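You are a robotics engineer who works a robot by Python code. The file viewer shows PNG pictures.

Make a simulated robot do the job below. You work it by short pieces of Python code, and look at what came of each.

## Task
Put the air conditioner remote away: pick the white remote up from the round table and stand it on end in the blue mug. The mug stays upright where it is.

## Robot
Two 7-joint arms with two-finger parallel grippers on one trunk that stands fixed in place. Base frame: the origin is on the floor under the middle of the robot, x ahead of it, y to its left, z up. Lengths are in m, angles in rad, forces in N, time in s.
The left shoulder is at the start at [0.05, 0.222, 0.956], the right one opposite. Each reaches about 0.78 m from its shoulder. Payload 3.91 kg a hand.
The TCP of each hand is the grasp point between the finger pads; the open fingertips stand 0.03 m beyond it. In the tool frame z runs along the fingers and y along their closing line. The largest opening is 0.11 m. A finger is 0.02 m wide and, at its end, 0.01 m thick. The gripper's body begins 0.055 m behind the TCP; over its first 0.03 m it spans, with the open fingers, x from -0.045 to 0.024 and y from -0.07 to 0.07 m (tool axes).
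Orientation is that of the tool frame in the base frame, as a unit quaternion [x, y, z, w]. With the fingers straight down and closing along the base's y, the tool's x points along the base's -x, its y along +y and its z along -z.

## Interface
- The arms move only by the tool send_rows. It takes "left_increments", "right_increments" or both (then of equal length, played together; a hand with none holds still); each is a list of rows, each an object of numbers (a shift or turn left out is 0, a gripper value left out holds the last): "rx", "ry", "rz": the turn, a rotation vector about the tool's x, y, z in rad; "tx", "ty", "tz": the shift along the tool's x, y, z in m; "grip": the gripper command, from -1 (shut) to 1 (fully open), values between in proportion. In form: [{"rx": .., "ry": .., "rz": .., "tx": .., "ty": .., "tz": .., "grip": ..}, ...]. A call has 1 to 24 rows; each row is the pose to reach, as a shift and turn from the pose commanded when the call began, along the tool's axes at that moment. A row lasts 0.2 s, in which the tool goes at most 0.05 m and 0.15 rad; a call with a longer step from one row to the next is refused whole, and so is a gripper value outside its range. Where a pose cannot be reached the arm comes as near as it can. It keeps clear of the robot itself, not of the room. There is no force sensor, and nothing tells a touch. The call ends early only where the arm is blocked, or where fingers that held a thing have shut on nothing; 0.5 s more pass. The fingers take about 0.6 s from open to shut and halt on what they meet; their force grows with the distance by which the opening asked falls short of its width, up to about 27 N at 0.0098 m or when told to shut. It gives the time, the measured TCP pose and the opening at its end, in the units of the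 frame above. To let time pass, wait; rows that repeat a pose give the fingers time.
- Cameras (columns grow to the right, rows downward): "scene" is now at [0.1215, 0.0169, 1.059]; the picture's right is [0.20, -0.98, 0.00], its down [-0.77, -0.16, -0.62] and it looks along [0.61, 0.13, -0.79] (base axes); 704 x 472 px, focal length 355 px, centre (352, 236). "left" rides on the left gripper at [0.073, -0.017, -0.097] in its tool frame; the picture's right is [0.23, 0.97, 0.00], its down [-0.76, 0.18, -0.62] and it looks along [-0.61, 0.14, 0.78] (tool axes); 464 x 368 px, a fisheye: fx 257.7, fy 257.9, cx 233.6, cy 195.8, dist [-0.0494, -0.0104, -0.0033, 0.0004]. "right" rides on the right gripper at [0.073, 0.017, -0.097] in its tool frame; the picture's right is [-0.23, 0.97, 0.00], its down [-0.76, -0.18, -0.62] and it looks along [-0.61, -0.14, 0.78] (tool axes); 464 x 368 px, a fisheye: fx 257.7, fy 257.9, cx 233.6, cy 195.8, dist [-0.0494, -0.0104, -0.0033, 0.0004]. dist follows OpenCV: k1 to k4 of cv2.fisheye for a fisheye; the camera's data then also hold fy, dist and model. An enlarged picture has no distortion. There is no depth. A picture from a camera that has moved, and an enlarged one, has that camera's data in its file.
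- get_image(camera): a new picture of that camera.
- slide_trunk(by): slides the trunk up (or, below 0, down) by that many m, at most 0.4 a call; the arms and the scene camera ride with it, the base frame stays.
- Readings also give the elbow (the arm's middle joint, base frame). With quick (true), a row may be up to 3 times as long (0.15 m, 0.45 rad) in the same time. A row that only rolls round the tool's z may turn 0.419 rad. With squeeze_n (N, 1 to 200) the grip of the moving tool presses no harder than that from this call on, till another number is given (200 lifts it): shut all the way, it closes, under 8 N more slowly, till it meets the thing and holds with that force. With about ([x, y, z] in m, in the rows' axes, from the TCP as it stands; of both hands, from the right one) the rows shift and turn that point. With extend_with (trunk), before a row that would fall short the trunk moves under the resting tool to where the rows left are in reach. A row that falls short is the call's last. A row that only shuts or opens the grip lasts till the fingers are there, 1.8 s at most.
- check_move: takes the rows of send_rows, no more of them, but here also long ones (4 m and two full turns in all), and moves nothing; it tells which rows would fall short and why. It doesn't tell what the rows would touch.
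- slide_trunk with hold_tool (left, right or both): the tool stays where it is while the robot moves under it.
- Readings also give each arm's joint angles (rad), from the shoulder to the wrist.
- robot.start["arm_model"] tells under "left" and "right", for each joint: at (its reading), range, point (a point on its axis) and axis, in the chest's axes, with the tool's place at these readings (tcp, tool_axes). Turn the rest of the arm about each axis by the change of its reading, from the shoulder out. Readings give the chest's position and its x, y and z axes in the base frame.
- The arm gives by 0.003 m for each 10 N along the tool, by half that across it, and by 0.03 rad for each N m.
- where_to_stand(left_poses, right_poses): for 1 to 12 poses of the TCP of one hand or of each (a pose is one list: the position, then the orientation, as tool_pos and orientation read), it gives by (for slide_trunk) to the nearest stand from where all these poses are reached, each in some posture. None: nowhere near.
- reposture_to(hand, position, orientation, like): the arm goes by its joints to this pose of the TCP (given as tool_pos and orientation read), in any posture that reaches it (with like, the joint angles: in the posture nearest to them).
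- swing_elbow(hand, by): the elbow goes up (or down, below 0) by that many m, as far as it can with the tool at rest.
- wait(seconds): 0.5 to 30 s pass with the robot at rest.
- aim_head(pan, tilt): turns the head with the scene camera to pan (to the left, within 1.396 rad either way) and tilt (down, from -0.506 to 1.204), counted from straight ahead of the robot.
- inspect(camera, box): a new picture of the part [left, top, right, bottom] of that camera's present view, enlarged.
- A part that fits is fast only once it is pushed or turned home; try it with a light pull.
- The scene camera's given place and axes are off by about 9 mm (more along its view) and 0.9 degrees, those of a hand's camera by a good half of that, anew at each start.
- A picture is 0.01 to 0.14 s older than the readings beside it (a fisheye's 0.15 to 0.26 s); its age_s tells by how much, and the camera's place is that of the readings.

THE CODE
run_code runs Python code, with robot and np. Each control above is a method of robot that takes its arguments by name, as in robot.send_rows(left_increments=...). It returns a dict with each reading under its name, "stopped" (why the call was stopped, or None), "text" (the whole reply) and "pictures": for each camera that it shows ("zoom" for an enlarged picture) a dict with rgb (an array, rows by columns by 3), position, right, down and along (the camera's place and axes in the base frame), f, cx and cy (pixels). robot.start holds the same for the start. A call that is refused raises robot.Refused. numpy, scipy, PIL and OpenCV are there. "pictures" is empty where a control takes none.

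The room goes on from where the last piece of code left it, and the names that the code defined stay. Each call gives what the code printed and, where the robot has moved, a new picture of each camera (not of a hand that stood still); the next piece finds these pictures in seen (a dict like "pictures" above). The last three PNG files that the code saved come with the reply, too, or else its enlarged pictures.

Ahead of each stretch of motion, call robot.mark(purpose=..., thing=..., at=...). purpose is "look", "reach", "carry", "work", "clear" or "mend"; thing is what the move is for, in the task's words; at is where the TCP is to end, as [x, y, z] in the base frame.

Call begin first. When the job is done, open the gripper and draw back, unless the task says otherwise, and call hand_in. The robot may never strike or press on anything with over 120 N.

Request:
begin()

```text
The code runs in /workdir/runs/start0.
t: 0.0
left_tool_pos: [0.2989, 0.3455, 0.8491]
left_orientation: [0.001, 1.0, 0.0, -0.001]
left_opening: 0.1098
left_joint angles: [0.593, 1.377, -0.178, 2.241, 1.712, -2.002, 0.775]
left_elbow: [0.0997, 0.5131, 0.9152]
right_tool_pos: [0.4655, 0.0201, 0.9018]
right_orientation: [0.0, 1.0, 0.0, -0.001]
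right_opening: 0.11
right_joint angles: [1.754, 0.089, -1.365, 1.241, -1.466, 1.838, -1.955]
right_elbow: [0.3411, -0.2282, 1.0165]
trunk travel left (down, up): [-0.198, 0.285]
chest position: [-0.0006, -0.0, 0.9559]
chest axes: [[1.0, 0.0002, 0.0], [-0.0002, 1.0, 0.0], [0.0, 0.0, 1.0]]
head pan, tilt: [0.204, 0.904]
at 0 s; pictures: scene, right, left
```

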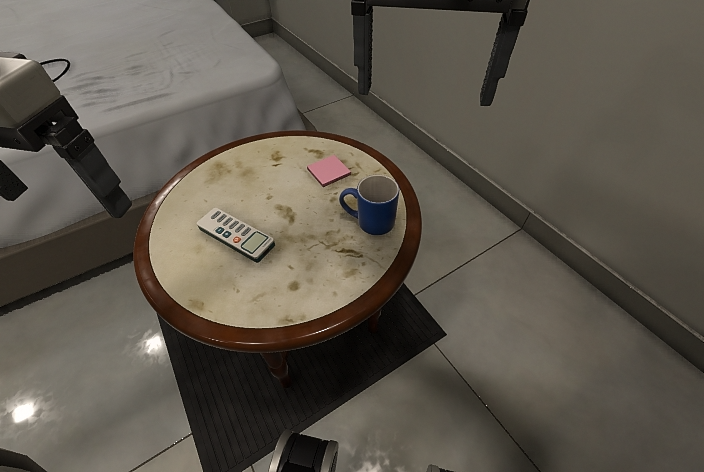

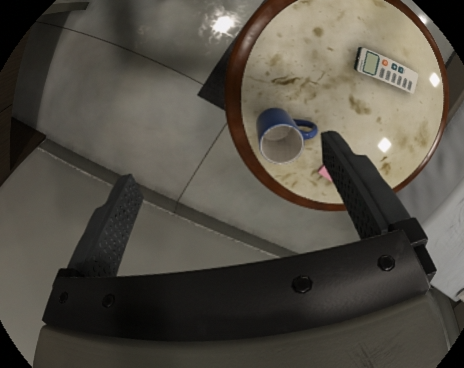

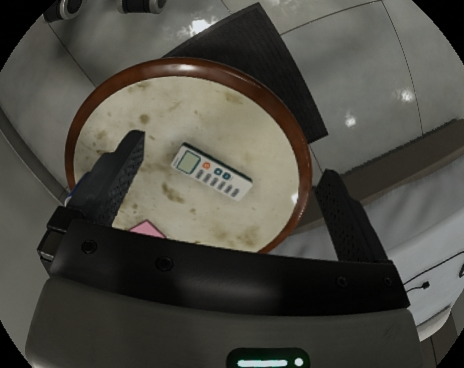

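```python
from PIL import Image
import json
S=robot.start
print(S.keys())
for k,p in S['pictures'].items():
    print(k,{a:(b if a!='rgb' else b.shape) for a,b in p.items()})
print(S['arm_model'])
z1=robot.inspect(camera='scene',box=[180,185,290,275])
z2=robot.inspect(camera='scene',box=[320,160,420,250])
z3=robot.inspect(camera='right',box=[240,20,440,180])
for z in (z1,z2,z3):
    print({a:(b if a!='rgb' else b.shape) for a,b in z['pictures']['zoom'].items()})
```

```text
dict_keys(['stopped', 'text', 't', 'left_tool_pos', 'left_orientation', 'left_opening', 'left_joint angles', 'left_elbow', 'right_tool_pos', 'right_orientation', 'right_opening', 'right_joint angles', 'right_elbow', 'trunk travel left (down, up)', 'chest position', 'chest axes', 'head pan, tilt', 'pictures', 'arm_model'])
scene {'position': array([0.1215, 0.0169, 1.059 ]), 'right': array([ 0.2034, -0.9791,  0.    ]), 'down': array([-0.7698, -0.1599, -0.618 ]), 'along': array([ 0.6051,  0.1257, -0.7862]), 'f': 355.1, 'cx': 352.0, 'cy': 236.0, 'age_s': 0.047, 'rgb': (472, 704, 3)}
right {'position': array([0.3924, 0.0381, 0.9994]), 'right': array([ 2.273e-01,  9.739e-01, -5.000e-04]), 'down': array([ 0.7613, -0.1773,  0.6238]), 'along': array([ 0.6073, -0.1422, -0.7816]), 'f': 257.7, 'cx': 233.6, 'cy': 195.8, 'fy': 257.9, 'dist': array([-0.0494, -0.0104, -0.0033,  0.0004]), 'model': 'fisheye', 'age_s': 0.172, 'rgb': (368, 464, 3)}
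left {'position': array([0.2262, 0.3288, 0.9471]), 'right': array([-2.286e-01,  9.735e-01, -5.000e-04]), 'down': array([0.7605, 0.1789, 0.6242]), 'along': array([ 0.6077,  0.1423, -0.7813]), 'f': 257.7, 'cx': 233.6, 'cy': 195.8, 'fy': 257.9, 'dist': array([-0.0494, -0.0104, -0.0033,  0.0004]), 'model': 'fisheye', 'age_s': 0.196, 'rgb': (368, 464, 3)}
{'left': {'at': [0.59359, 1.37794, -0.17785, 2.2403, 1.71199, -2.00154, 0.77528], 'range': [[-1.15192, 2.96706], [-0.40143, 2.56563], [-2.56563, 2.56563], [0.03491, 2.51327], [-2.86234, 2.86234], [-2.00713, 2.00713], [-3.00197, 3.00197]], 'point': [[0.05, 0.1578, 0.0], [0.05, 0.2222, 0.0], [0.0596, 0.3099, -0.0142], [0.1002, 0.5136, -0.0392], [0.173, 0.47, 0.0019], [0.3002, 0.3455, 0.0836], [0.3002, 0.3455, 0.0286]], 'axis': [[0.0, -1.0, 0.0], [0.8289, 0.0, 0.5594], [-0.1072, -0.9815, 0.1589], [0.3937, -0.1886, -0.8997], [-0.6493, 0.6357, -0.4174], [-0.6996, -0.7145, 0.0002], [0.0002, 0.0001, 1.0]], 'slides': [False, False, False, False, False, False, False], 'tcp': [0.3002, 0.3455, -0.1064], 'tool_axes': [[-1.0, -0.0004, 0.0002], [-0.0004, 1.0, -0.0001], [-0.0002, -0.0001, -1.0]]}, 'right': {'at': [1.75336, 0.08849, -1.36467, 1.24093, -1.46573, 1.83818, -1.95512], 'range': [[-1.15192, 2.96706], [-0.40143, 2.56563], [-2.56563, 2.56563], [0.03491, 2.51327], [-2.86234, 2.86234], [-2.00713, 2.00713], [-3.00197, 3.00197]], 'point': [[0.05, -0.1578, 0.0], [0.05, -0.2222, 0.0], [0.1375, -0.2301, 0.0161], [0.3425, -0.229, 0.0581], [0.3941, -0.1546, 0.0845], [0.4651, 0.0204, 0.1361], [0.4651, 0.0204, 0.0811]], 'axis': [[0.0, -1.0, 0.0], [0.1815, 0.0, -0.9834], [0.9795, -0.0883, 0.1808], [-0.1954, -0.2038, 0.9593], [0.3626, 0.8938, 0.2638], [-0.9267, 0.3759, 0.0003], [-0.0005, -0.0003, -1.0]], 'slides': [False, False, False, False, False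, False, False], 'tcp': [0.465, 0.0204, -0.0539], 'tool_axes': [[-1.0, 0.001, 0.0005], [0.001, 1.0, -0.0003], [-0.0005, -0.0003, -1.0]]}}
{'position': array([0.1215, 0.0169, 1.059 ]), 'right': array([ 0.2034, -0.9791,  0.    ]), 'down': array([-0.7698, -0.1599, -0.618 ]), 'along': array([ 0.6051,  0.1257, -0.7862]), 'f': 1862.2, 'cx': 965.6, 'cy': 267.5, 'age_s': 0.047, 'rgb': (472, 704, 3)}
{'position': array([0.1215, 0.0169, 1.059 ]), 'right': array([ 0.2034, -0.9791,  0.    ]), 'down': array([-0.7698, -0.1599, -0.618 ]), 'along': array([ 0.6051,  0.1257, -0.7862]), 'f': 1862.2, 'cx': 257.6, 'cy': 398.6, 'age_s': 0.047, 'rgb': (472, 704, 3)}
{'position': array([0.3924, 0.0381, 0.9994]), 'right': array([ 2.273e-01,  9.739e-01, -5.000e-04]), 'down': array([ 0.7613, -0.1773,  0.6238]), 'along': array([ 0.6073, -0.1422, -0.7816]), 'f': 218.9, 'cx': -5.6, 'cy': 469.2, 'age_s': 0.172, 'rgb': (464, 464, 3)}
at 0 s; pictures: 002_zoom.png, 003_zoom.png, 004_zoom.png
```

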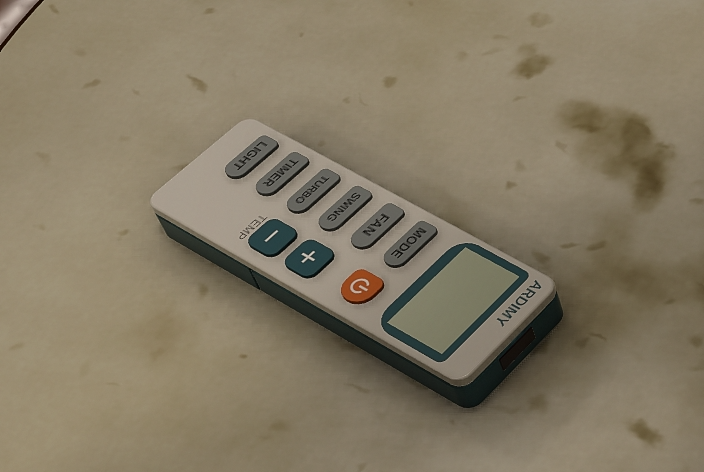

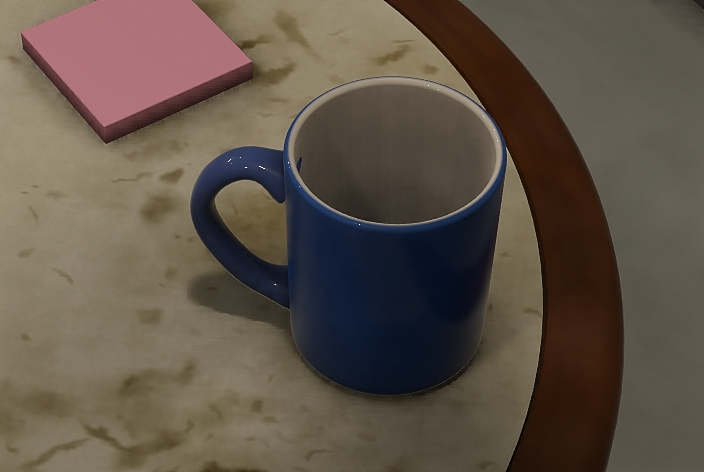

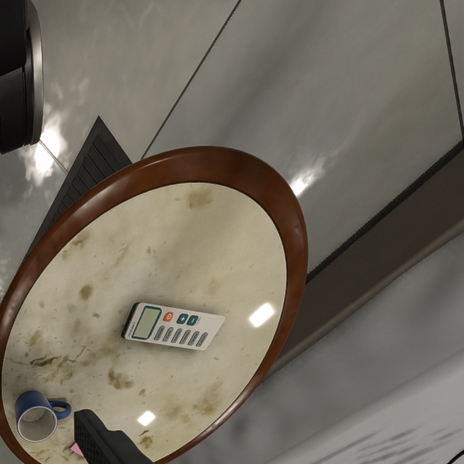

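```python
Z={}
Z['s_rem']=z1['pictures']['zoom'];Z['s_mug']=z2['pictures']['zoom']
Z['r_rem']=robot.inspect(camera='right',box=[350,40,425,100])['pictures']['zoom']
Z['l_rem']=robot.inspect(camera='left',box=[165,130,260,210])['pictures']['zoom']
Z['r_mug']=robot.inspect(camera='right',box=[250,100,325,170])['pictures']['zoom']
for k in Z: print(k,{a:(b if a!='rgb' else b.shape) for a,b in Z[k].items() if a in('f','cx','cy','rgb')})
```

```text
s_rem {'f': 1862.2, 'cx': 965.6, 'cy': 267.5, 'rgb': (472, 704, 3)}
s_mug {'f': 1862.2, 'cx': 257.6, 'cy': 398.6, 'rgb': (472, 704, 3)}
r_rem {'f': 613.3, 'cx': -321.5, 'cy': 683.3, 'rgb': (464, 464, 3)}
l_rem {'f': 1200.4, 'cx': 337.0, 'cy': 359.5, 'rgb': (464, 464, 3)}
r_mug {'f': 1395.9, 'cx': -89.2, 'cy': 591.7, 'rgb': (464, 464, 3)}
at 0 s; pictures: 005_zoom.png, 006_zoom.png, 007_zoom.png
```

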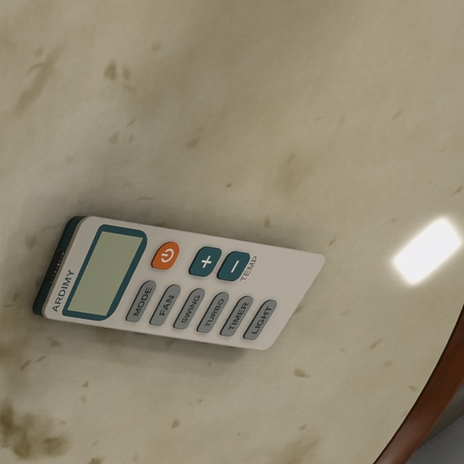

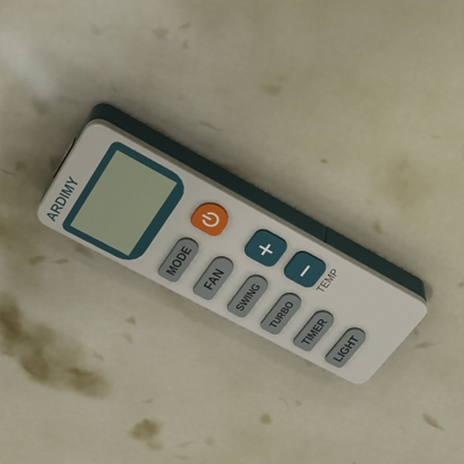

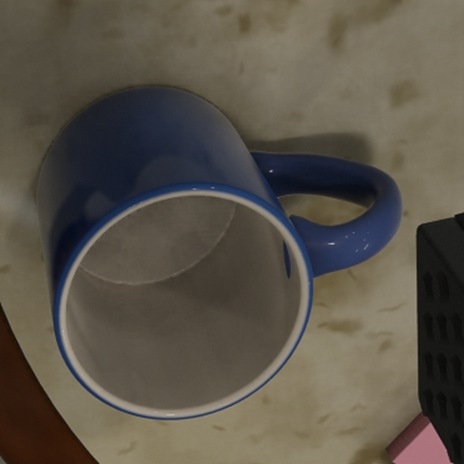

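```python
import cv2
from scipy.spatial.transform import Rotation as Rot
from scipy.optimize import least_squares
np.set_printoptions(precision=4,suppress=True,linewidth=150)
def ray(p,u,v):
    if p.get('model')=='fisheye':
        K=np.array([[p['f'],0,p['cx']],[0,p['fy'],p['cy']],[0,0,1]])
        x,y=cv2.fisheye.undistortPoints(np.array([[[u,v]]],float),K,np.array(p['dist']))[0,0]
    else:
        x=(u-p['cx'])/p['f'];y=(v-p['cy'])/p['f']
    d=x*np.array(p['right'])+y*np.array(p['down'])+np.array(p['along'])
    return np.array(p['position']),d/np.linalg.norm(d)
def tri(rs):
    A=np.zeros((3,3));b=np.zeros(3)
    for o,d in rs:
        M=np.eye(3)-np.outer(d,d);A+=M;b+=M@o
    x=np.linalg.solve(A,b)
    return x,[round(float(np.linalg.norm(np.cross(x-o,d))),4) for o,d in rs]
def onz(p,u,v,z):
    o,d=ray(p,u,v);return o+d*(z-o[2])/d[2]
def proj(p,X):
    X=np.atleast_2d(X)-p['position']
    c=np.stack([X@p['right'],X@p['down'],X@p['along']],1)
    if p.get('model')=='fisheye':
        K=np.array([[p['f'],0,p['cx']],[0,p['fy'],p['cy']],[0,0,1]])
        return cv2.fisheye.distortPoints((c[:,:2]/c[:,2:])[None],K,np.array(p['dist']))[0]
    return c[:,:2]/c[:,2:]*p['f']+[p['cx'],p['cy']]
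F={'power':[(361,287),(167,256),(210,219)],
'plus':[(309,258),(206,262),(265,250)],
'minus':[(272,236),(235,266),(305,271)],
'LIGHT':[(252,157),(261,320),(346,348)],
'MODE':[(411,244),(142,302),(178,261)],
'lcd1':[(387,322),(103,232),(117,151)],
'lcd2':[(437,353),(103,232),(117,151)],
'lcd3':[(520,277),(68,310),(70,223)],
'lcd4':[(467,247),(106,313),(127,256)],
}
F['lcd1']=[(387,322),(142,238),(175,184)]
for k,v in F.items():
    rs=[ray(Z[c],*uv) for c,uv in zip(['s_rem','r_rem','l_rem'],v)]
    print(k,tri(rs),tri(rs[1:]),tri(rs[:2])[0],tri([rs[0],rs[2]])[0])
```

```text
power (array([0.498 , 0.336 , 0.5079]), [0.0109, 0.0071, 0.0065]) (array([0.4952, 0.3371, 0.5211]), [0.0017, 0.0017]) [0.4945 0.3336 0.5083] [0.5138 0.339  0.4838]
plus (array([0.5074, 0.3614, 0.5083]), [0.0115, 0.0072, 0.007]) (array([0.5043, 0.3621, 0.5219]), [0.0019, 0.0019]) [0.5034 0.3583 0.5093] [0.525  0.3663 0.482 ]
minus (array([0.5141, 0.3802, 0.5087]), [0.0118, 0.0074, 0.0069]) (array([0.5108, 0.3808, 0.5221]), [0.0018, 0.0018]) [0.5093 0.3755 0.5116] [0.5338 0.3869 0.4799]
LIGHT (array([0.5521, 0.4075, 0.5078]), [0.013, 0.0079, 0.0072]) (array([0.5481, 0.4078, 0.5217]), [0.0015, 0.0015]) [0.5465 0.4019 0.5113] [0.5755 0.4165 0.4763]
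MODE (array([0.5221, 0.3259, 0.5078]), [0.0113, 0.0072, 0.0068]) (array([0.5188, 0.3273, 0.5213]), [0.0017, 0.0017]) [0.5188 0.3241 0.5072] [0.5385 0.3283 0.4842]
lcd1 (array([0.4844, 0.319 , 0.5076]), [0.01, 0.0064, 0.0067]) (array([0.482 , 0.3202, 0.5202]), [0.0022, 0.0022]) [0.4811 0.3171 0.5074] [0.4984 0.3212 0.4858]
lcd2 (array([0.4749, 0.2943, 0.5076]), [0.0091, 0.0059, 0.0062]) (array([0.473 , 0.2956, 0.5196]), [0.0019, 0.0019]) [0.4727 0.2944 0.5045] [0.4859 0.2949 0.4896]
lcd3 (array([0.5156, 0.2787, 0.5061]), [0.01, 0.0069, 0.0057]) (array([0.5127, 0.2807, 0.5186]), [0.0011, 0.0011]) [0.5138 0.2786 0.5034] [0.5285 0.2783 0.487 ]
lcd4 (array([0.524 , 0.3037, 0.5083]), [0.0109, 0.0069, 0.0071]) (array([0.5207, 0.3055, 0.5213]), [0.0023, 0.0023]) [0.52   0.3011 0.509 ] [0.5405 0.3052 0.4855]
at 0 s; pictures: none, as the robot has not moved
```

```python
T={}
T['scene']=robot.inspect(camera='scene',box=[125,120,435,360])['pictures']['zoom']
T['left']=robot.inspect(camera='left',box=[70,60,310,260])['pictures']['zoom']
T['right']=robot.inspect(camera='right',box=[240,30,400,200])['pictures']['zoom']
tiles={'scene':[],'left':[],'right':[]}
for b in ([135,125,300,245],[270,125,435,245],[135,230,300,350],[270,230,435,350]):
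    tiles['scene'].append(robot.inspect(camera='scene',box=b)['pictures']['zoom'])
for b in ([70,60,190,170],[180,60,310,170],[70,150,190,260],[180,150,310,260]):
    tiles['left'].append(robot.inspect(camera='left',box=b)['pictures']['zoom'])
for x0 in (235,300,365):
  for y0 in (0,65,130):
    tiles['right'].append(robot.inspect(camera='right',box=[x0,y0,x0+75,y0+75])['pictures']['zoom'])
res=0.001
xs=np.arange(0.85,0.25,-res);ys=np.arange(0.6,-0.1,-res)
def ortho(ps,z):
    X,Y=np.meshgrid(xs,ys,indexing='ij');P=np.stack([X.ravel(),Y.ravel(),np.full(X.size,z)],1)
    out=np.zeros(X.shape+(3,),np.uint8)
    for p in sorted(ps,key=lambda p:p['f']):
        uv=proj(p,P).reshape(X.shape+(2,)).astype(np.float32)
        h,w=p['rgb'].shape[:2]
        m=(uv[...,0]>1)&(uv[...,0]<w-2)&(uv[...,1]>1)&(uv[...,1]<h-2)
        im=cv2.remap(np.asarray(p['rgb'],np.uint8),uv[...,0]-0.5,uv[...,1]-0.5,cv2.INTER_LINEAR)
        out[m]=im[m]
    return out
O={k:ortho(tiles[k],0.5) for k in tiles}
for k in O: Image.fromarray(O[k]).save(f'o_{k}.png')
```

```text
at 0 s; pictures: o_scene.png, o_left.png, o_right.png
```

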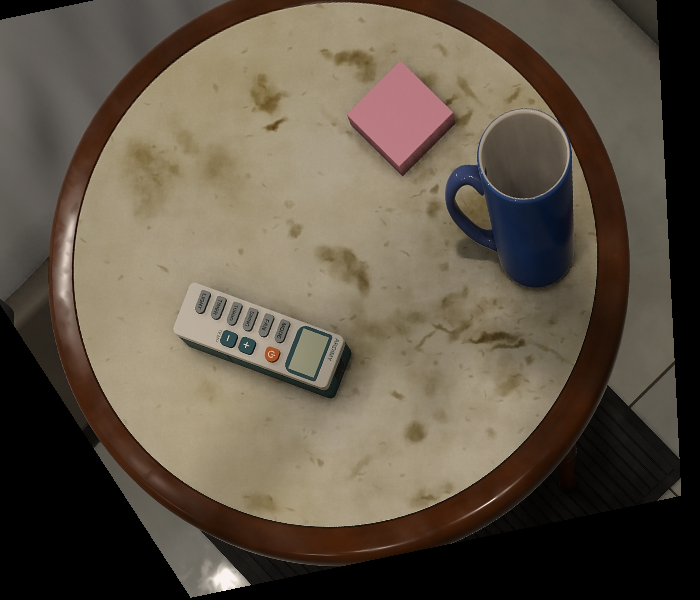

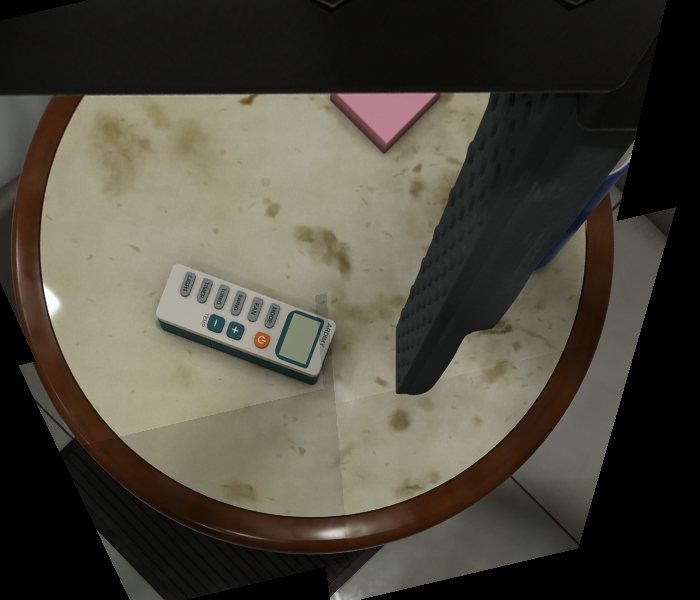

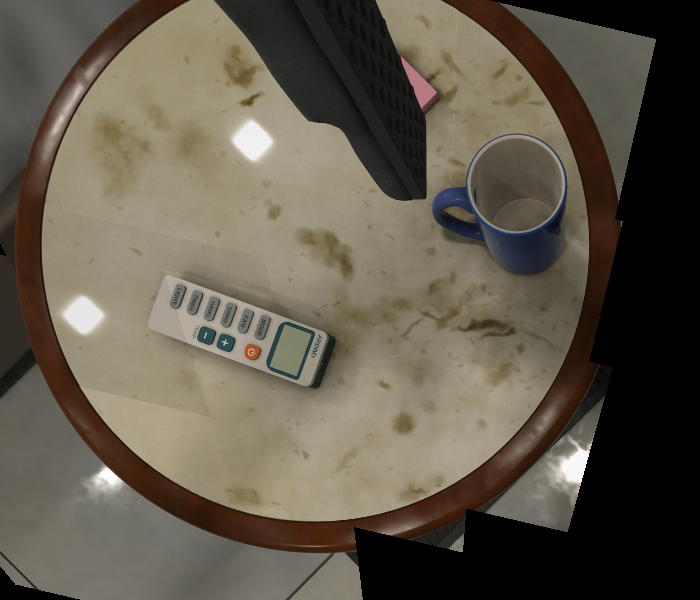

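```python
def hp(im):
    g=np.log(cv2.GaussianBlur(im[...,2].astype(np.float32),(0,0),1.2)+5)
    return g-cv2.GaussianBlur(g,(0,0),8)
H={k:hp(O[k]) for k in O}
pts0={'scene':[(415,432),(294,230),(274,125),(495,339),(260,502)],'left':[(400,419),(272,209),(248,100),(487,324),(240,491)],'right':[(403,423),(274,212),(250,99),(486,326),(243,496)]}
Aff={k:cv2.estimateAffine2D(np.float32(pts0['scene']),np.float32(pts0[k]),ransacReprojThreshold=20)[0] for k in ('left','right')}
Wp={k:cv2.warpAffine(H[k],Aff[k],(700,600),flags=cv2.WARP_INVERSE_MAP|cv2.INTER_LINEAR) for k in Aff}
mask=np.zeros((600,700),np.uint8);cv2.circle(mask,(335,264),238,255,-1)
cv2.rectangle(mask,(150,260),(375,420),0,-1);cv2.rectangle(mask,(425,90),(600,305),0,-1);cv2.rectangle(mask,(325,40),(475,195),0,-1)
cs=cv2.goodFeaturesToTrack(H['scene'],150,0.003,14,mask=mask)[:,0]
def subpix(r):
    j,i=np.unravel_index(r.argmax(),r.shape)
    if j in(0,r.shape[0]-1) or i in(0,r.shape[1]-1): return None
    dx=0.5*(r[j,i-1]-r[j,i+1])/(r[j,i-1]-2*r[j,i]+r[j,i+1]);dy=0.5*(r[j-1,i]-r[j+1,i])/(r[j-1,i]-2*r[j,i]+r[j+1,i])
    return i+dx,j+dy,r[j,i]
def o2w(u,v,z=0.5): return np.array([0.85-v*res,0.6-u*res,z])
C0={k:S['pictures'][k] for k in O}
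def dirto(k,X):
    d=X-C0[k]['position'];return d/np.linalg.norm(d)
tracks=[]
for u,v in cs.astype(int):
    if v<25: continue
    t=H['scene'][v-14:v+15,u-14:u+15];tr={'scene':dirto('scene',o2w(u,v))}
    for k in Aff:
        r=cv2.matchTemplate(Wp[k][v-22:v+23,u-22:u+23],t,cv2.TM_CCOEFF_NORMED);s=subpix(r)
        if s and s[2]>0.8:
            q=Aff[k]@[u+s[0]-8,v+s[1]-8,1];tr[k]=dirto(k,o2w(*q))
    if len(tr)>1: tracks.append(tr)
print(len(tracks),sum(len(t)==3 for t in tracks))
rem_tr=[{k:ray(Z[c],*uv)[1] for k,c,uv in zip(['scene','right','left'],['s_rem','r_rem','l_rem'],v)} for v in F.values()]
names=['scene','left','right']
def cor(x,k,d):
    i=names.index(k)*6
    return C0[k]['position']+x[i:i+3],Rot.from_rotvec(x[i+3:i+6]).apply(d)
def resid(x):
    r=[]
    for trs,z in((tracks,x[18]),(rem_tr,x[19])):
      for t in trs:
        P=[]
        for k,d in t.items():
            o,d=cor(x,k,d);P.append((o+d*(z-o[2])/d[2])[:2])
        P=np.array(P);r+=list(((P-P.mean(0))/0.0004).ravel())
    for i,k in enumerate(names):
        s=1 if k=='scene' else 0.55
        B=np.array([C0[k][a] for a in('right','down','along')])
        r+=list(B@x[i*6:i*6+3]/(s*np.array([0.006,0.006,0.012])))+list(x[i*6+3:i*6+6]/(s*0.01))
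    return np.array(r)
x0=np.zeros(20);x0[18]=0.5;x0[19]=0.52
sol=least_squares(resid,x0);xb=sol.x
print(xb[:18].reshape(3,6),xb[18:],np.sqrt(np.mean(sol.fun[:-18]**2)),sol.fun[-18:])
print(np.sqrt(np.diag(np.linalg.inv(sol.jac.T@sol.jac))))
```

```text
140 74
[[-0.0011 -0.0004  0.0063  0.023  -0.0108  0.007 ]
 [-0.0022 -0.0049  0.0035  0.0051  0.0021  0.0003]
 [ 0.0003  0.0042 -0.0025  0.0073  0.0077 -0.0045]] [0.5108 0.5315] 0.3973130393640521 [ 0.0285 -0.5004 -0.4757  2.2967 -1.08    0.6971 -1.2814 -0.1223 -0.7217  0.9298  0.3882  0.0478  1.2479 -0.6196  0.2355  1.3257  1.3942 -0.8121]
[0.0037 0.003  0.0037 0.0014 0.0014 0.0035 0.0032 0.003  0.0038 0.0018 0.0015 0.0036 0.0036 0.0028 0.0037 0.0017 0.002  0.0035 0.0077 0.0075]
at 0 s; pictures: none, as the robot has not moved
```

```python
def fix0(p,k,x=None):
    x=xb if x is None else x
    i=names.index(k)*6;R=Rot.from_rotvec(x[i+3:i+6]);q=dict(p)
    q['position']=p['position']+x[i:i+3]
    for a in('right','down','along'): q[a]=R.apply(np.array(p[a]))
    return q
sm=fix0(Z['s_mug'],'scene');rm=fix0(Z['r_mug'],'right')
# boundary white/blue on rim top
s_pts=[(288,150),(395,79),(503,153),(395,226),(320,98),(470,100),(320,205),(470,207)]
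r_pts=[(59,320),(190,190),(308,280),(170,416),(100,226),(272,211),(270,369),(90,391)]
def rimres(q):
    r=[]
    for p,pts in((sm,s_pts),(rm,r_pts)):
        for u,v in pts:
            X=onz(p,u,v,q[2]);r.append(np.linalg.norm(X[:2]-q[:2])-q[3])
    return r
so=least_squares(rimres,[0.6,0.07,0.61,0.04]);print('rim',so.x,so.fun)
def patch(p,c,z,half=0.11,res=0.0004):
    xs=np.arange(c[0]+half,c[0]-half,-res);ys=np.arange(c[1]+half,c[1]-half,-res)
    X,Y=np.meshgrid(xs,ys,indexing='ij');P=np.stack([X.ravel(),Y.ravel(),np.full(X.size,z)],1)
    uv=proj(p,P).reshape(X.shape+(2,)).astype(np.float32)
    return cv2.remap(np.asarray(p['rgb'],np.uint8),uv[...,0]-0.5,uv[...,1]-0.5,cv2.INTER_LINEAR)
a=patch(fix0(Z['s_rem'],'scene'),(0.5,0.34),0.5305);b=patch(fix0(Z['l_rem'],'left'),(0.5,0.34),0.5305)
Image.fromarray(np.hstack([a,b])).save('p.png')
zl=robot.inspect(camera='scene',box=[0,40,150,230])['pictures']['zoom']
Image.fromarray(zl['rgb']).save('zl.png')
zr=robot.inspect(camera='scene',box=[340,0,540,120])['pictures']['zoom']
Image.fromarray(zr['rgb']).save('zr.png')
```

```text
rim [0.6022 0.0796 0.6074 0.038 ] [ 0.0001 -0.0004 -0.0001 -0.0004  0.0002  0.0001  0.0004 -0.0002 -0.0003 -0.0004  0.0002  0.0003  0.0001  0.0005 -0.001   0.0009]
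at 0 s; pictures: p.png, zl.png, zr.png
```

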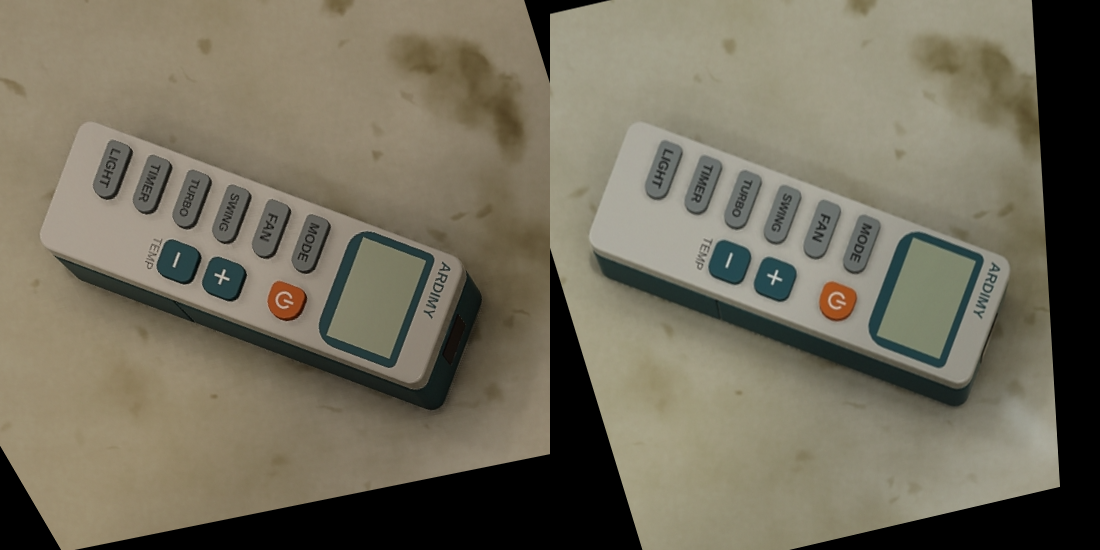

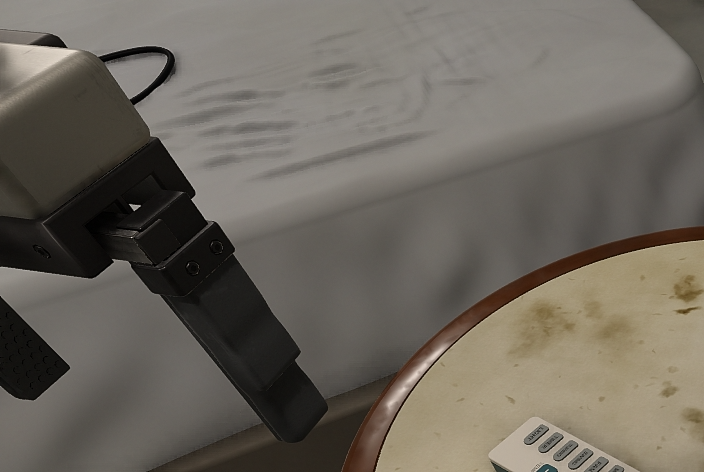

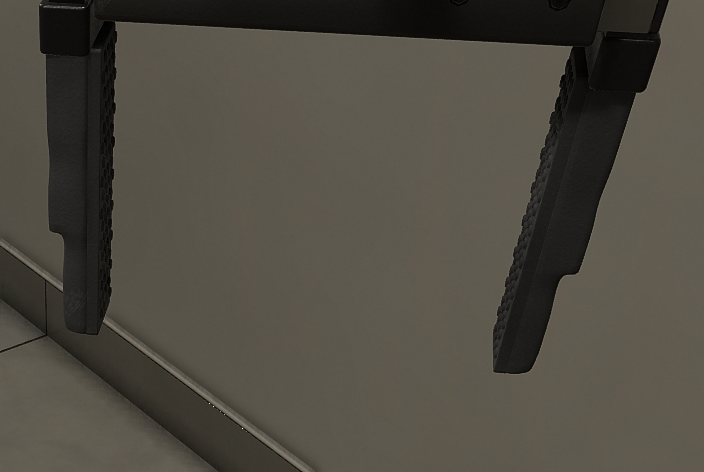

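```python
def pose(r,h='left'): return np.array(r[h+'_tool_pos']),Rot.from_quat(r[h+'_orientation'])
pl,Rl=pose(S);pr,Rr=pose(S,'right')
tips=np.array([[0.01,0.055,0.03],[-0.01,0.055,0.03],[0.01,-0.055,0.03],[-0.01,-0.055,0.03]])
print(proj(fix0(zr,'scene'),pr+Rr.apply(tips)),proj(zr,pr+Rr.apply(tips)))
print(proj(fix0(zl,'scene'),pl+Rl.apply(tips)),proj(zl,pl+Rl.apply(tips)))
fz={}
fz['l-']=robot.inspect(camera='left',box=[100,115,170,185])['pictures']['zoom']
fz['l+']=robot.inspect(camera='left',box=[295,155,365,225])['pictures']['zoom']
fz['r-']=robot.inspect(camera='right',box=[95,160,165,230])['pictures']['zoom']
fz['r+']=robot.inspect(camera='right',box=[300,115,370,185])['pictures']['zoom']
ims=[]
for k,p in fz.items():
    P=(pl+Rl.apply(tips)) if k[0]=='l' else (pr+Rr.apply(tips))
    im=(255*(np.array(p['rgb'])/255.)**0.6).astype(np.uint8).copy()
    for u,v in proj(p,P): cv2.circle(im,(int(u),int(v)),3,(255,0,0),-1)
    for u,v in proj(fix0(p,'left' if k[0]=='l' else 'right'),P): cv2.circle(im,(int(u),int(v)),3,(0,255,0),-1)
    print(k,proj(p,P).round(0).tolist())
    ims.append(im)
Image.fromarray(np.hstack(ims[:2])).save('fl.png');Image.fromarray(np.hstack(ims[2:])).save('fr.png')
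```

```text
[[100.9046 342.4712]
 [112.9583 307.8872]
 [489.9114 379.279 ]
 [489.2442 341.8779]] [[ 80.5505 302.4199]
 [ 93.0798 267.6939]
 [474.8871 345.254 ]
 [474.421  307.7103]]
[[ 33.2802 408.2715]
 [ 71.9913 374.0229]
 [275.1984 448.5925]
 [307.1826 411.2993]] [[-16.5805 377.3401]
 [ 24.6139 342.4395]
 [237.9862 420.9427]
 [271.7101 383.0209]]
l- [[1282.0, 330.0], [1207.0, 466.0], [287.0, 114.0], [288.0, 283.0]]
l+ [[183.0, 86.0], [103.0, 232.0], [-884.0, -145.0], [-883.0, 36.0]]
r- [[1354.0, -155.0], [1353.0, 21.0], [316.0, 65.0], [394.0, 207.0]]
r+ [[148.0, 127.0], [147.0, 294.0], [-833.0, 336.0], [-760.0, 470.0]]
at 0 s; pictures: fl.png, fr.png
```

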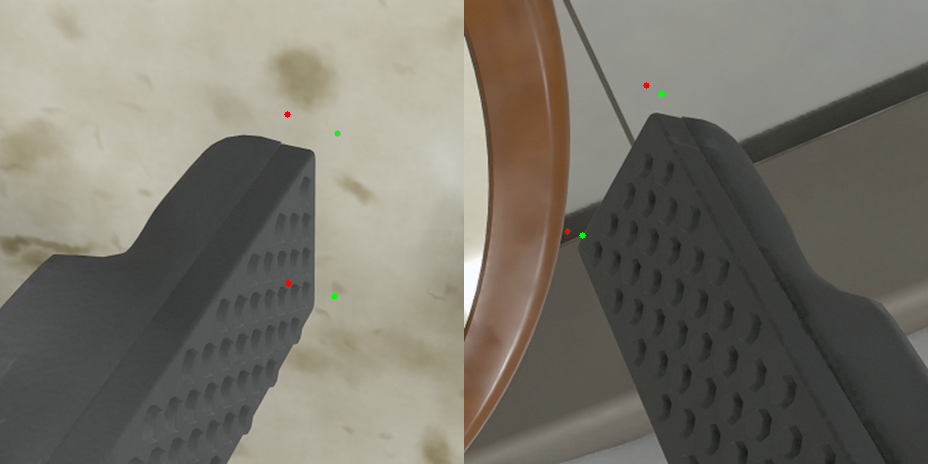

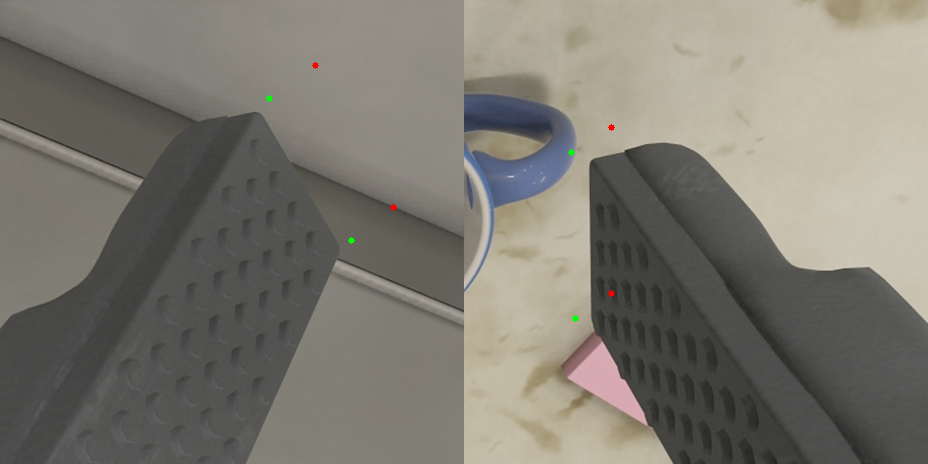

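```python
tipobs=[(zr,'scene','r',0,(98,334)),(zr,'scene','r',2,(494,372)),(zl,'scene','l',0,(33,400)),(zl,'scene','l',1,(70,367)),
(fz['l-'],'left','l',2,(314,150)),(fz['l-'],'left','l',3,(314,308)),(fz['l+'],'left','l',0,(189,112)),(fz['l+'],'left','l',1,(114,247)),
(fz['r-'],'right','r',2,(260,111)),(fz['r-'],'right','r',3,(340,250)),(fz['r+'],'right','r',0,(126,160)),(fz['r+'],'right','r',1,(127,323))]
def tipres(x):
    r=[]
    tp=np.sign(tips)*x[20:23]
    for p,k,h,i,uv in tipobs:
        P=(pl+Rl.apply(tp[i])) if h=='l' else (pr+Rr.apply(tp[i]))
        q=fix0(p,k,x);o,d=ray(q,*uv)
        r+=list(np.cross(P-o,d)/(0.0012 if k=='scene' else 0.0004))
    r+=list((x[20:23]-[0.0097,0.056,0.03])/[0.0005,0.001,0.0007])
    return np.array(r)
sol=least_squares(lambda x:np.r_[resid(x),tipres(x)],np.r_[xb[:20],0.01,0.056,0.03]);xb=sol.x
print(xb[:18].reshape(3,6),xb[18:],tipres(xb).round(1))
print(np.sqrt(np.diag(np.linalg.inv(sol.jac.T@sol.jac))))
sm=fix0(Z['s_mug'],'scene');rm=fix0(Z['r_mug'],'right')
so=least_squares(rimres,[0.6,0.07,0.61,0.04]);print('rim',so.x,so.fun)
a=patch(fix0(Z['s_rem'],'scene'),(0.5,0.34),xb[19]-0.001);b=patch(fix0(Z['l_rem'],'left'),(0.5,0.34),xb[19]-0.001)
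Image.fromarray(np.hstack([a,b])).save('p.png')

AM=S['arm_model']['left']
def fk(q,chest=np.array([0,0,0.956])):
    R=Rot.identity();t=np.zeros(3);pts=[]
    for i in range(7):
        p=R.apply(AM['point'][i])+t;a=R.apply(AM['axis'][i]);pts.append(p+chest)
        D=Rot.from_rotvec(a*(q[i]-AM['at'][i]));R=D*R;t=D.apply(t-p)+p
    return R.apply(AM['tcp'])+t+chest,R*Rot.from_matrix(np.array(AM['tool_axes']).T),pts
lo,hi=np.array(AM['range']).T
def ik(p,R,q0,chest=np.array([0,0,0.956])):
    def f(q):
        a,b,_=fk(q,chest);return np.r_[(a-p)*10,(b*R.inv()).as_rotvec()*2,(q-q0)*0.01]
    s=least_squares(f,np.clip(q0,lo+1e-3,hi-1e-3),bounds=(lo,hi));return s.x,np.linalg.norm(s.fun[:6])
R0=Rot.from_quat([0,1,0,0])
def ori(az,tilt): # fingers lean toward azimuth az by tilt (deg)
    return Rot.from_euler('z',az,degrees=True)*Rot.from_euler('y',-tilt,degrees=True)*R0
for a in (20,30,35):
    q,e=ik(np.array([0.485,0.285,0.545]),ori(70,a),np.array(AM['at']));print(a,q,e,fk(q)[2][3])
    for az in (70,90,110,130,150):
        for z in (0.78,0.66):
            q2,e=ik(np.array([0.6,0.09,z]),ori(az,a-90),q);print('   ',az,z,q2,round(e,4),fk(q2)[2][3],fk(q2)[2][5])
```

```text
[[-0.0025 -0.0015  0.005   0.0239 -0.0106  0.0086]
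 [-0.0034 -0.0039  0.0022  0.0061  0.0032  0.0019]
 [ 0.0004  0.0035 -0.0044  0.0086  0.0078 -0.003 ]] [0.5063 0.5272 0.0097 0.0558 0.0299] [ 0.  -0.   0.  -0.1  0.2 -0.3  0.3 -0.3 -0.3  0.4 -0.3 -0.2  0.  -0.4  0.1  0.4 -0.5  0.4 -0.4  0.3 -0.  -0.3  0.6  0.1  0.   0.  -0.  -0.4 -0.1
 -0.2  0.3  0.1  0.2  0.   0.1  0.  -0.  -0.2 -0.2]
[0.0007 0.0008 0.0011 0.001  0.0013 0.0014 0.0005 0.0004 0.0011 0.0014 0.0012 0.0015 0.0006 0.0003 0.0011 0.001  0.0019 0.0012 0.0015 0.0015 0.0002
 0.0004 0.0007]
rim [0.6032 0.0801 0.6035 0.0382] [ 0.0002 -0.0004 -0.0001 -0.0004  0.0003  0.      0.0004 -0.0002 -0.0003 -0.0005  0.0001  0.0003  0.0001  0.0004 -0.001   0.0009]
20 [ 0.6031  0.5383 -0.8058  1.4     0.4361 -1.6083  1.772 ] 0.00014283045656809473 [0.2105 0.3623 0.7473]
    70 0.78 [ 1.3267  0.0689 -0.0737  0.1372  1.2383 -1.8236  1.317 ] 0.2591 [0.343  0.2412 0.9036] [0.6267 0.2596 0.8531]
    70 0.66 [ 1.1457  0.0692 -0.1201  0.1369  1.2387 -1.6619  1.1465] 0.4906 [0.3288 0.2403 0.8516] [0.5987 0.258  0.7507]
    90 0.78 [ 1.022   0.1114 -0.0653  0.7103  1.3467 -1.6651  1.7074] 0.0002 [0.3129 0.2539 0.8187] [0.6    0.2685 0.845 ]
    90 0.66 [ 1.1046  0.0778 -0.0116  0.1386  1.2609 -1.5039  1.2376] 0.0826 [0.3241 0.245  0.8405] [0.5895 0.2673 0.7293]
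    110 0.78 [ 0.7478  0.1383 -0.0769  1.222   1.2637 -1.3818  2.0752] 0.0 [0.2652 0.2616 0.7533] [0.5389 0.2578 0.845 ]
    110 0.66 [ 0.6742  0.0958 -0.0464  0.9253  1.2994 -1.2729  1.7138] 0.0001 [0.2506 0.2497 0.737 ] [0.5389 0.2578 0.725 ]
    130 0.78 [ 0.5721  0.099  -0.0912  1.5354  0.9554 -1.1474  2.4184] 0.0 [0.2272 0.2497 0.7176] [0.4852 0.2268 0.845 ]
    130 0.66 [ 0.4548  0.0781 -0.0914  1.2856  1.104  -0.9441  2.067 ] 0.0001 [0.1983 0.2435 0.6981] [0.4852 0.2268 0.725 ]
    150 0.78 [ 0.4528 -0.0736 -0.074   1.7179  0.4494 -1.0439  2.7164] 0.0001 [0.1977 0.1988 0.6979] [0.4454 0.1793 0.845 ]
    150 0.66 [ 0.3161 -0.0571 -0.0766  1.4776  0.621  -0.7202  2.4608] 0.0001 [0.1613 0.2036 0.6799] [0.4454 0.1793 0.725 ]
30 [ 0.6102  0.51   -0.8932  1.4059  0.2717 -1.6499  1.8531] 0.00015841675254436337 [0.2135 0.3539 0.7441]
    70 0.78 [ 1.3732  0.0479 -0.1107  0.1375  1.1116 -1.804   1.3178] 0.1844 [0.3455 0.2342 0.9171] [0.6315 0.2459 0.8798]
    70 0.66 [ 1.1862  0.049  -0.1637  0.1371  1.1278 -1.6268  1.1599] 0.379 [0.3331 0.2335 0.8627] [0.6071 0.2445 0.7726]
    90 0.78 [ 1.043   0.1072 -0.1109  0.78    1.2143 -1.6918  1.7857] 0.0001 [0.3159 0.2518 0.824 ] [0.6    0.2545 0.875 ]
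    90 0.66 [ 1.1048  0.0642 -0.0752  0.2354  1.1487 -1.4949  1.3478] 0.0016 [0.3244 0.2397 0.8404] [0.5998 0.2545 0.7551]
    110 0.78 [ 0.8066  0.1367 -0.1196  1.2339  1.1181 -1.4709  2.1746] 0.0001 [0.2768 0.2603 0.7661] [0.5437 0.2446 0.875 ]
    110 0.66 [ 0.6977  0.1096 -0.1169  0.9967  1.1431 -1.2996  1.8725] 0.0001 [0.2554 0.2524 0.7419] [0.5437 0.2446 0.755 ]
    130 0.78 [ 0.6516  0.1016 -0.1308  1.5226  0.8279 -1.302   2.5327] 0.0 [0.2455 0.2497 0.7324] [0.4942 0.216  0.875 ]
    130 0.66 [ 0.5086  0.1023 -0.1577  1.3174  0.9148 -1.0439  2.2769] 0.0001 [0.2116 0.2494 0.7068] [0.4942 0.216  0.755 ]
    150 0.78 [ 0.5488 -0.0271 -0.1377  1.6911  0.3851 -1.2355  2.8493] 0.0001 [0.2221 0.2113 0.7126] [0.4575 0.1723 0.875 ]
    150 0.66 [ 0.3845 -0.017  -0.1451  1.493   0.4515 -0.9023  2.6859] 0.0001 [0.18   0.2142 0.6876] [0.4575 0.1723 0.755 ]
35 [ 0.6172  0.494  -0.9423  1.3967  0.1951 -1.6723  1.8921] 0.0001662730428270884 [0.2157 0.349  0.7428]
    70 0.78 [ 1.3951  0.035  -0.136   0.1378  1.0551 -1.7938  1.3216] 0.1476 [0.3464 0.2298 0.9235] [0.6333 0.2373 0.8924]
    70 0.66 [ 1.2052  0.0364 -0.187   0.1372  1.0729 -1.6096  1.1712] 0.3248 [0.3349 0.2292 0.868 ] [0.6107 0.2362 0.783 ]
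    90 0.78 [ 1.0577  0.1029 -0.1376  0.8044  1.1503 -1.7087  1.8191] 0.0001 [0.3179 0.25   0.8278] [0.6    0.2456 0.889 ]
    90 0.66 [ 1.041   0.067  -0.126   0.4139  1.1057 -1.5114  1.4667] 0.0005 [0.3164 0.2396 0.823 ] [0.5999 0.2456 0.769 ]
    110 0.78 [ 0.8397  0.1319 -0.1431  1.2297  1.0502 -1.5194  2.2142] 0.0001 [0.2831 0.2584 0.7735] [0.5468 0.2362 0.889 ]
    110 0.66 [ 0.7172  0.1135 -0.1539  1.0173  1.0695 -1.3228  1.9428] 0.0001 [0.2595 0.2528 0.7459] [0.5468 0.2362 0.769 ]
    130 0.78 [ 0.6955  0.0982 -0.1517  1.5038  0.775  -1.3802  2.5741] 0.0 [0.2552 0.2483 0.7411] [0.5    0.2092 0.889 ]
    130 0.66 [ 0.5429  0.1078 -0.1888  1.3185  0.8375 -1.1066  2.3583] 0.0001 [0.2199 0.2504 0.7125] [0.5    0.2092 0.769 ]
    150 0.78 [ 0.6013 -0.0138 -0.164   1.6635  0.3681 -1.3296  2.8934] 0.0001 [0.2346 0.2148 0.7218] [0.4652 0.1678 0.889 ]
    150 0.66 [ 0.4283  0.0044 -0.1843  1.4847  0.4062 -0.9955  2.7686] 0.0001 [0.1915 0.2198 0.6934] [0.4652 0.1678 0.769 ]
at 0 s; pictures: p.png
```

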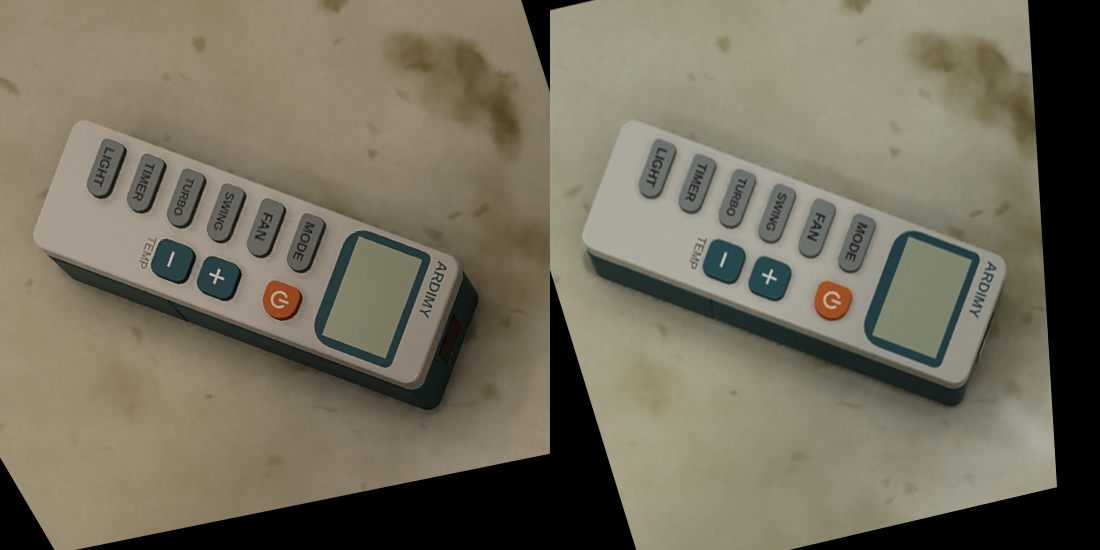

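```python
from scipy.spatial.transform import Slerp
last=S
def mkrows(poses,grips=None):
    p0,Rc=pose(last);rows=[]
    for i,(p,R) in enumerate(poses):
        t=Rc.inv().apply(p-p0);r=(Rc.inv()*R).as_rotvec()
        row=dict(tx=t[0],ty=t[1],tz=t[2],rx=r[0],ry=r[1],rz=r[2])
        if grips is not None and grips[i] is not None: row['grip']=grips[i]
        rows.append({k:float(v) for k,v in row.items()})
    return rows
def steps(poses):
    ps=[pose(last)]+list(poses)
    return max(np.linalg.norm(b[0]-a[0]) for a,b in zip(ps,ps[1:])),max((b[1]*a[1].inv()).magnitude() for a,b in zip(ps,ps[1:]))
def go(poses,grips=None,**kw):
    global last
    last=robot.send_rows(left_increments=mkrows(poses,grips),**kw);print(last['text']);return last
ease=lambda s:s*s*(3-2*s)
ZT=xb[18];head=np.array([0.4808,0.2756]);AZ=69.6
u=np.array([np.cos(np.radians(AZ)),np.sin(np.radians(AZ))])
Rg=ori(AZ,30);pg=np.r_[head+0.028*u,ZT+0.034]
ppre=pg-0.07*Rg.apply([0,0,1])
p0,Rs=pose(last);sl=Slerp([0,1],Rot.concatenate([Rs,Rg]))
c=ppre-0.08*Rg.apply([0,0,1])
N=15;poses=[]
for i in range(1,N+1):
    s=ease(i/N);poses.append(((1-s)**2*p0+2*s*(1-s)*c+s*s*ppre,sl(s)))
print(steps(poses),pg,ppre)
ck=robot.check_move(left_increments=mkrows(poses+[(pg,Rg)]));print(ck['text'])
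```

```text
(np.float64(0.03705960510968121), 0.13101667356305713) [0.4906 0.3018 0.5403] [0.4784 0.269  0.6009]
every row is in reach
at 0 s; pictures: scene
```

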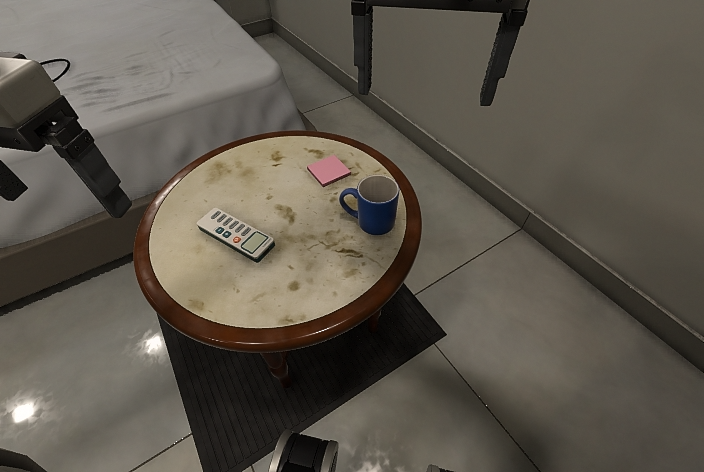

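```python
rpts=np.array([pr+Rr.apply([0,y,z]) for y in(-0.065,0.065) for z in np.linspace(0.03,-0.12,8)]+[pr+Rr.apply([0.08,0.02,-0.1])])
def clear(poses,q0):
    q=np.array(q0);out=[]
    for p,R in poses:
        q,e=ik(p,R,q);pts=fk(q)[2]
        arm=np.vstack([np.linspace(pts[3],pts[5],10),np.linspace(pts[5],p,8),[p+R.apply(v) for v in([0.08,-0.017,-0.1],[0,0.07,-0.07],[0,-0.07,-0.07])]])
        out.append(np.linalg.norm(arm[:,None]-rpts[None],axis=2).min())
    return np.array(out),q
cl,q=clear(poses,last['left_joint angles']);print(cl,q)
if cl.min()>0.12:
    robot.mark(purpose='reach',thing='white remote',at=pg.tolist())
    go(poses)
```

```text
[0.2475 0.2324 0.2103 0.1849 0.1638 0.1527 0.1542 0.1498 0.1352 0.1291 0.1296 0.1337 0.1387 0.1425 0.1439] [ 0.6623  0.5419 -0.8879  1.5793  0.3264 -1.8262  1.8652]
t: 3.5
left_tool_pos: [0.4808, 0.2688, 0.6017]
left_orientation: [-0.553, 0.792, 0.146, 0.213]
left_opening: 0.1098
left_joint angles: [0.78, 0.604, -1.066, 1.574, 0.469, -1.78, 1.979]
left_elbow: [0.2361, 0.3774, 0.7811]
right_tool_pos: [0.4656, 0.0201, 0.9019]
right_orientation: [0.0, 1.0, 0.0, -0.001]
right_opening: 0.11
right_joint angles: [1.754, 0.087, -1.365, 1.239, -1.466, 1.84, -1.955]
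right_elbow: [0.3433, -0.2311, 1.0159]
left joints allow a turn about the tool's z of: [5.411, -1.92]
trunk travel left (down, up): [-0.198, 0.285]
chest position: [-0.0006, -0.0, 0.9556]
chest axes: [[1.0, 0.0, 0.0], [0.0, 1.0, 0.0], [0.0, 0.0, 1.0]]
head pan, tilt: [0.204, 0.904]
at 4 s; pictures: scene, left
```

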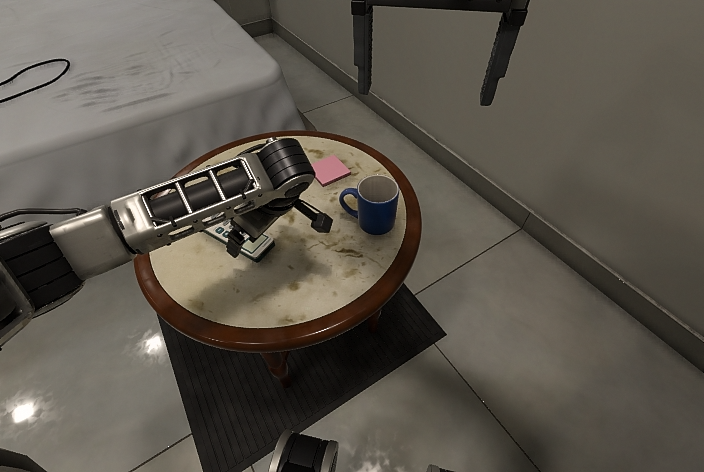

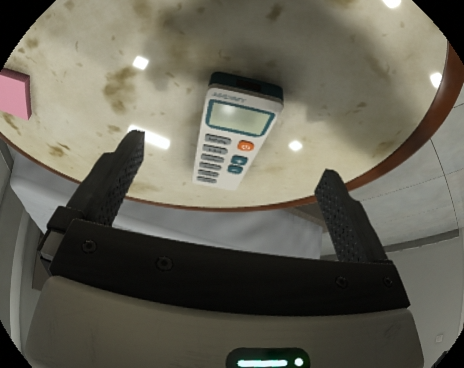

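```python
dpl=Rl.inv().apply(xb[6:9]);drl=Rl.inv().apply(xb[9:12])
def fixl(p,r=None):
    _,R=pose(last if r is None else r);q=dict(p);D=Rot.from_rotvec(R.apply(drl))
    q['position']=p['position']+R.apply(dpl)
    for a in('right','down','along'): q[a]=D.apply(np.array(p[a]))
    return q
zp=fixl(robot.inspect(camera='left',box=[170,60,310,200])['pictures']['zoom'])
def box(c,R,h): return np.array([c+R.apply(np.array([a,b,d])*h) for d in(1,-1) for a,b in((1,1),(1,-1),(-1,-1),(-1,1))])
def drawbox(im,p,B,col=(255,0,0)):
    uv=(proj(p,B)-0.5).round().astype(int)
    for i,j in[(0,1),(1,2),(2,3),(3,0),(4,5),(5,6),(6,7),(7,4),(0,4),(1,5),(2,6),(3,7)]: cv2.line(im,tuple(map(int,uv[i])),tuple(map(int,uv[j])),col,1)
hh=np.array([0.0815,0.0275,0.01]);Rrem=Rot.from_euler('z',AZ,degrees=True);crem=np.r_[head+u*0.0813,ZT+0.01]
im=np.array(zp['rgb']).copy();drawbox(im,zp,box(crem,Rrem,hh))
Image.fromarray(np.hstack([zp['rgb'],im])).save('a.png')
Image.fromarray(np.hstack([patch(zp,(0.5,0.34),xb[19]-0.001),b])).save('p.png')
```

```text
at 4 s; pictures: a.png, p.png
```

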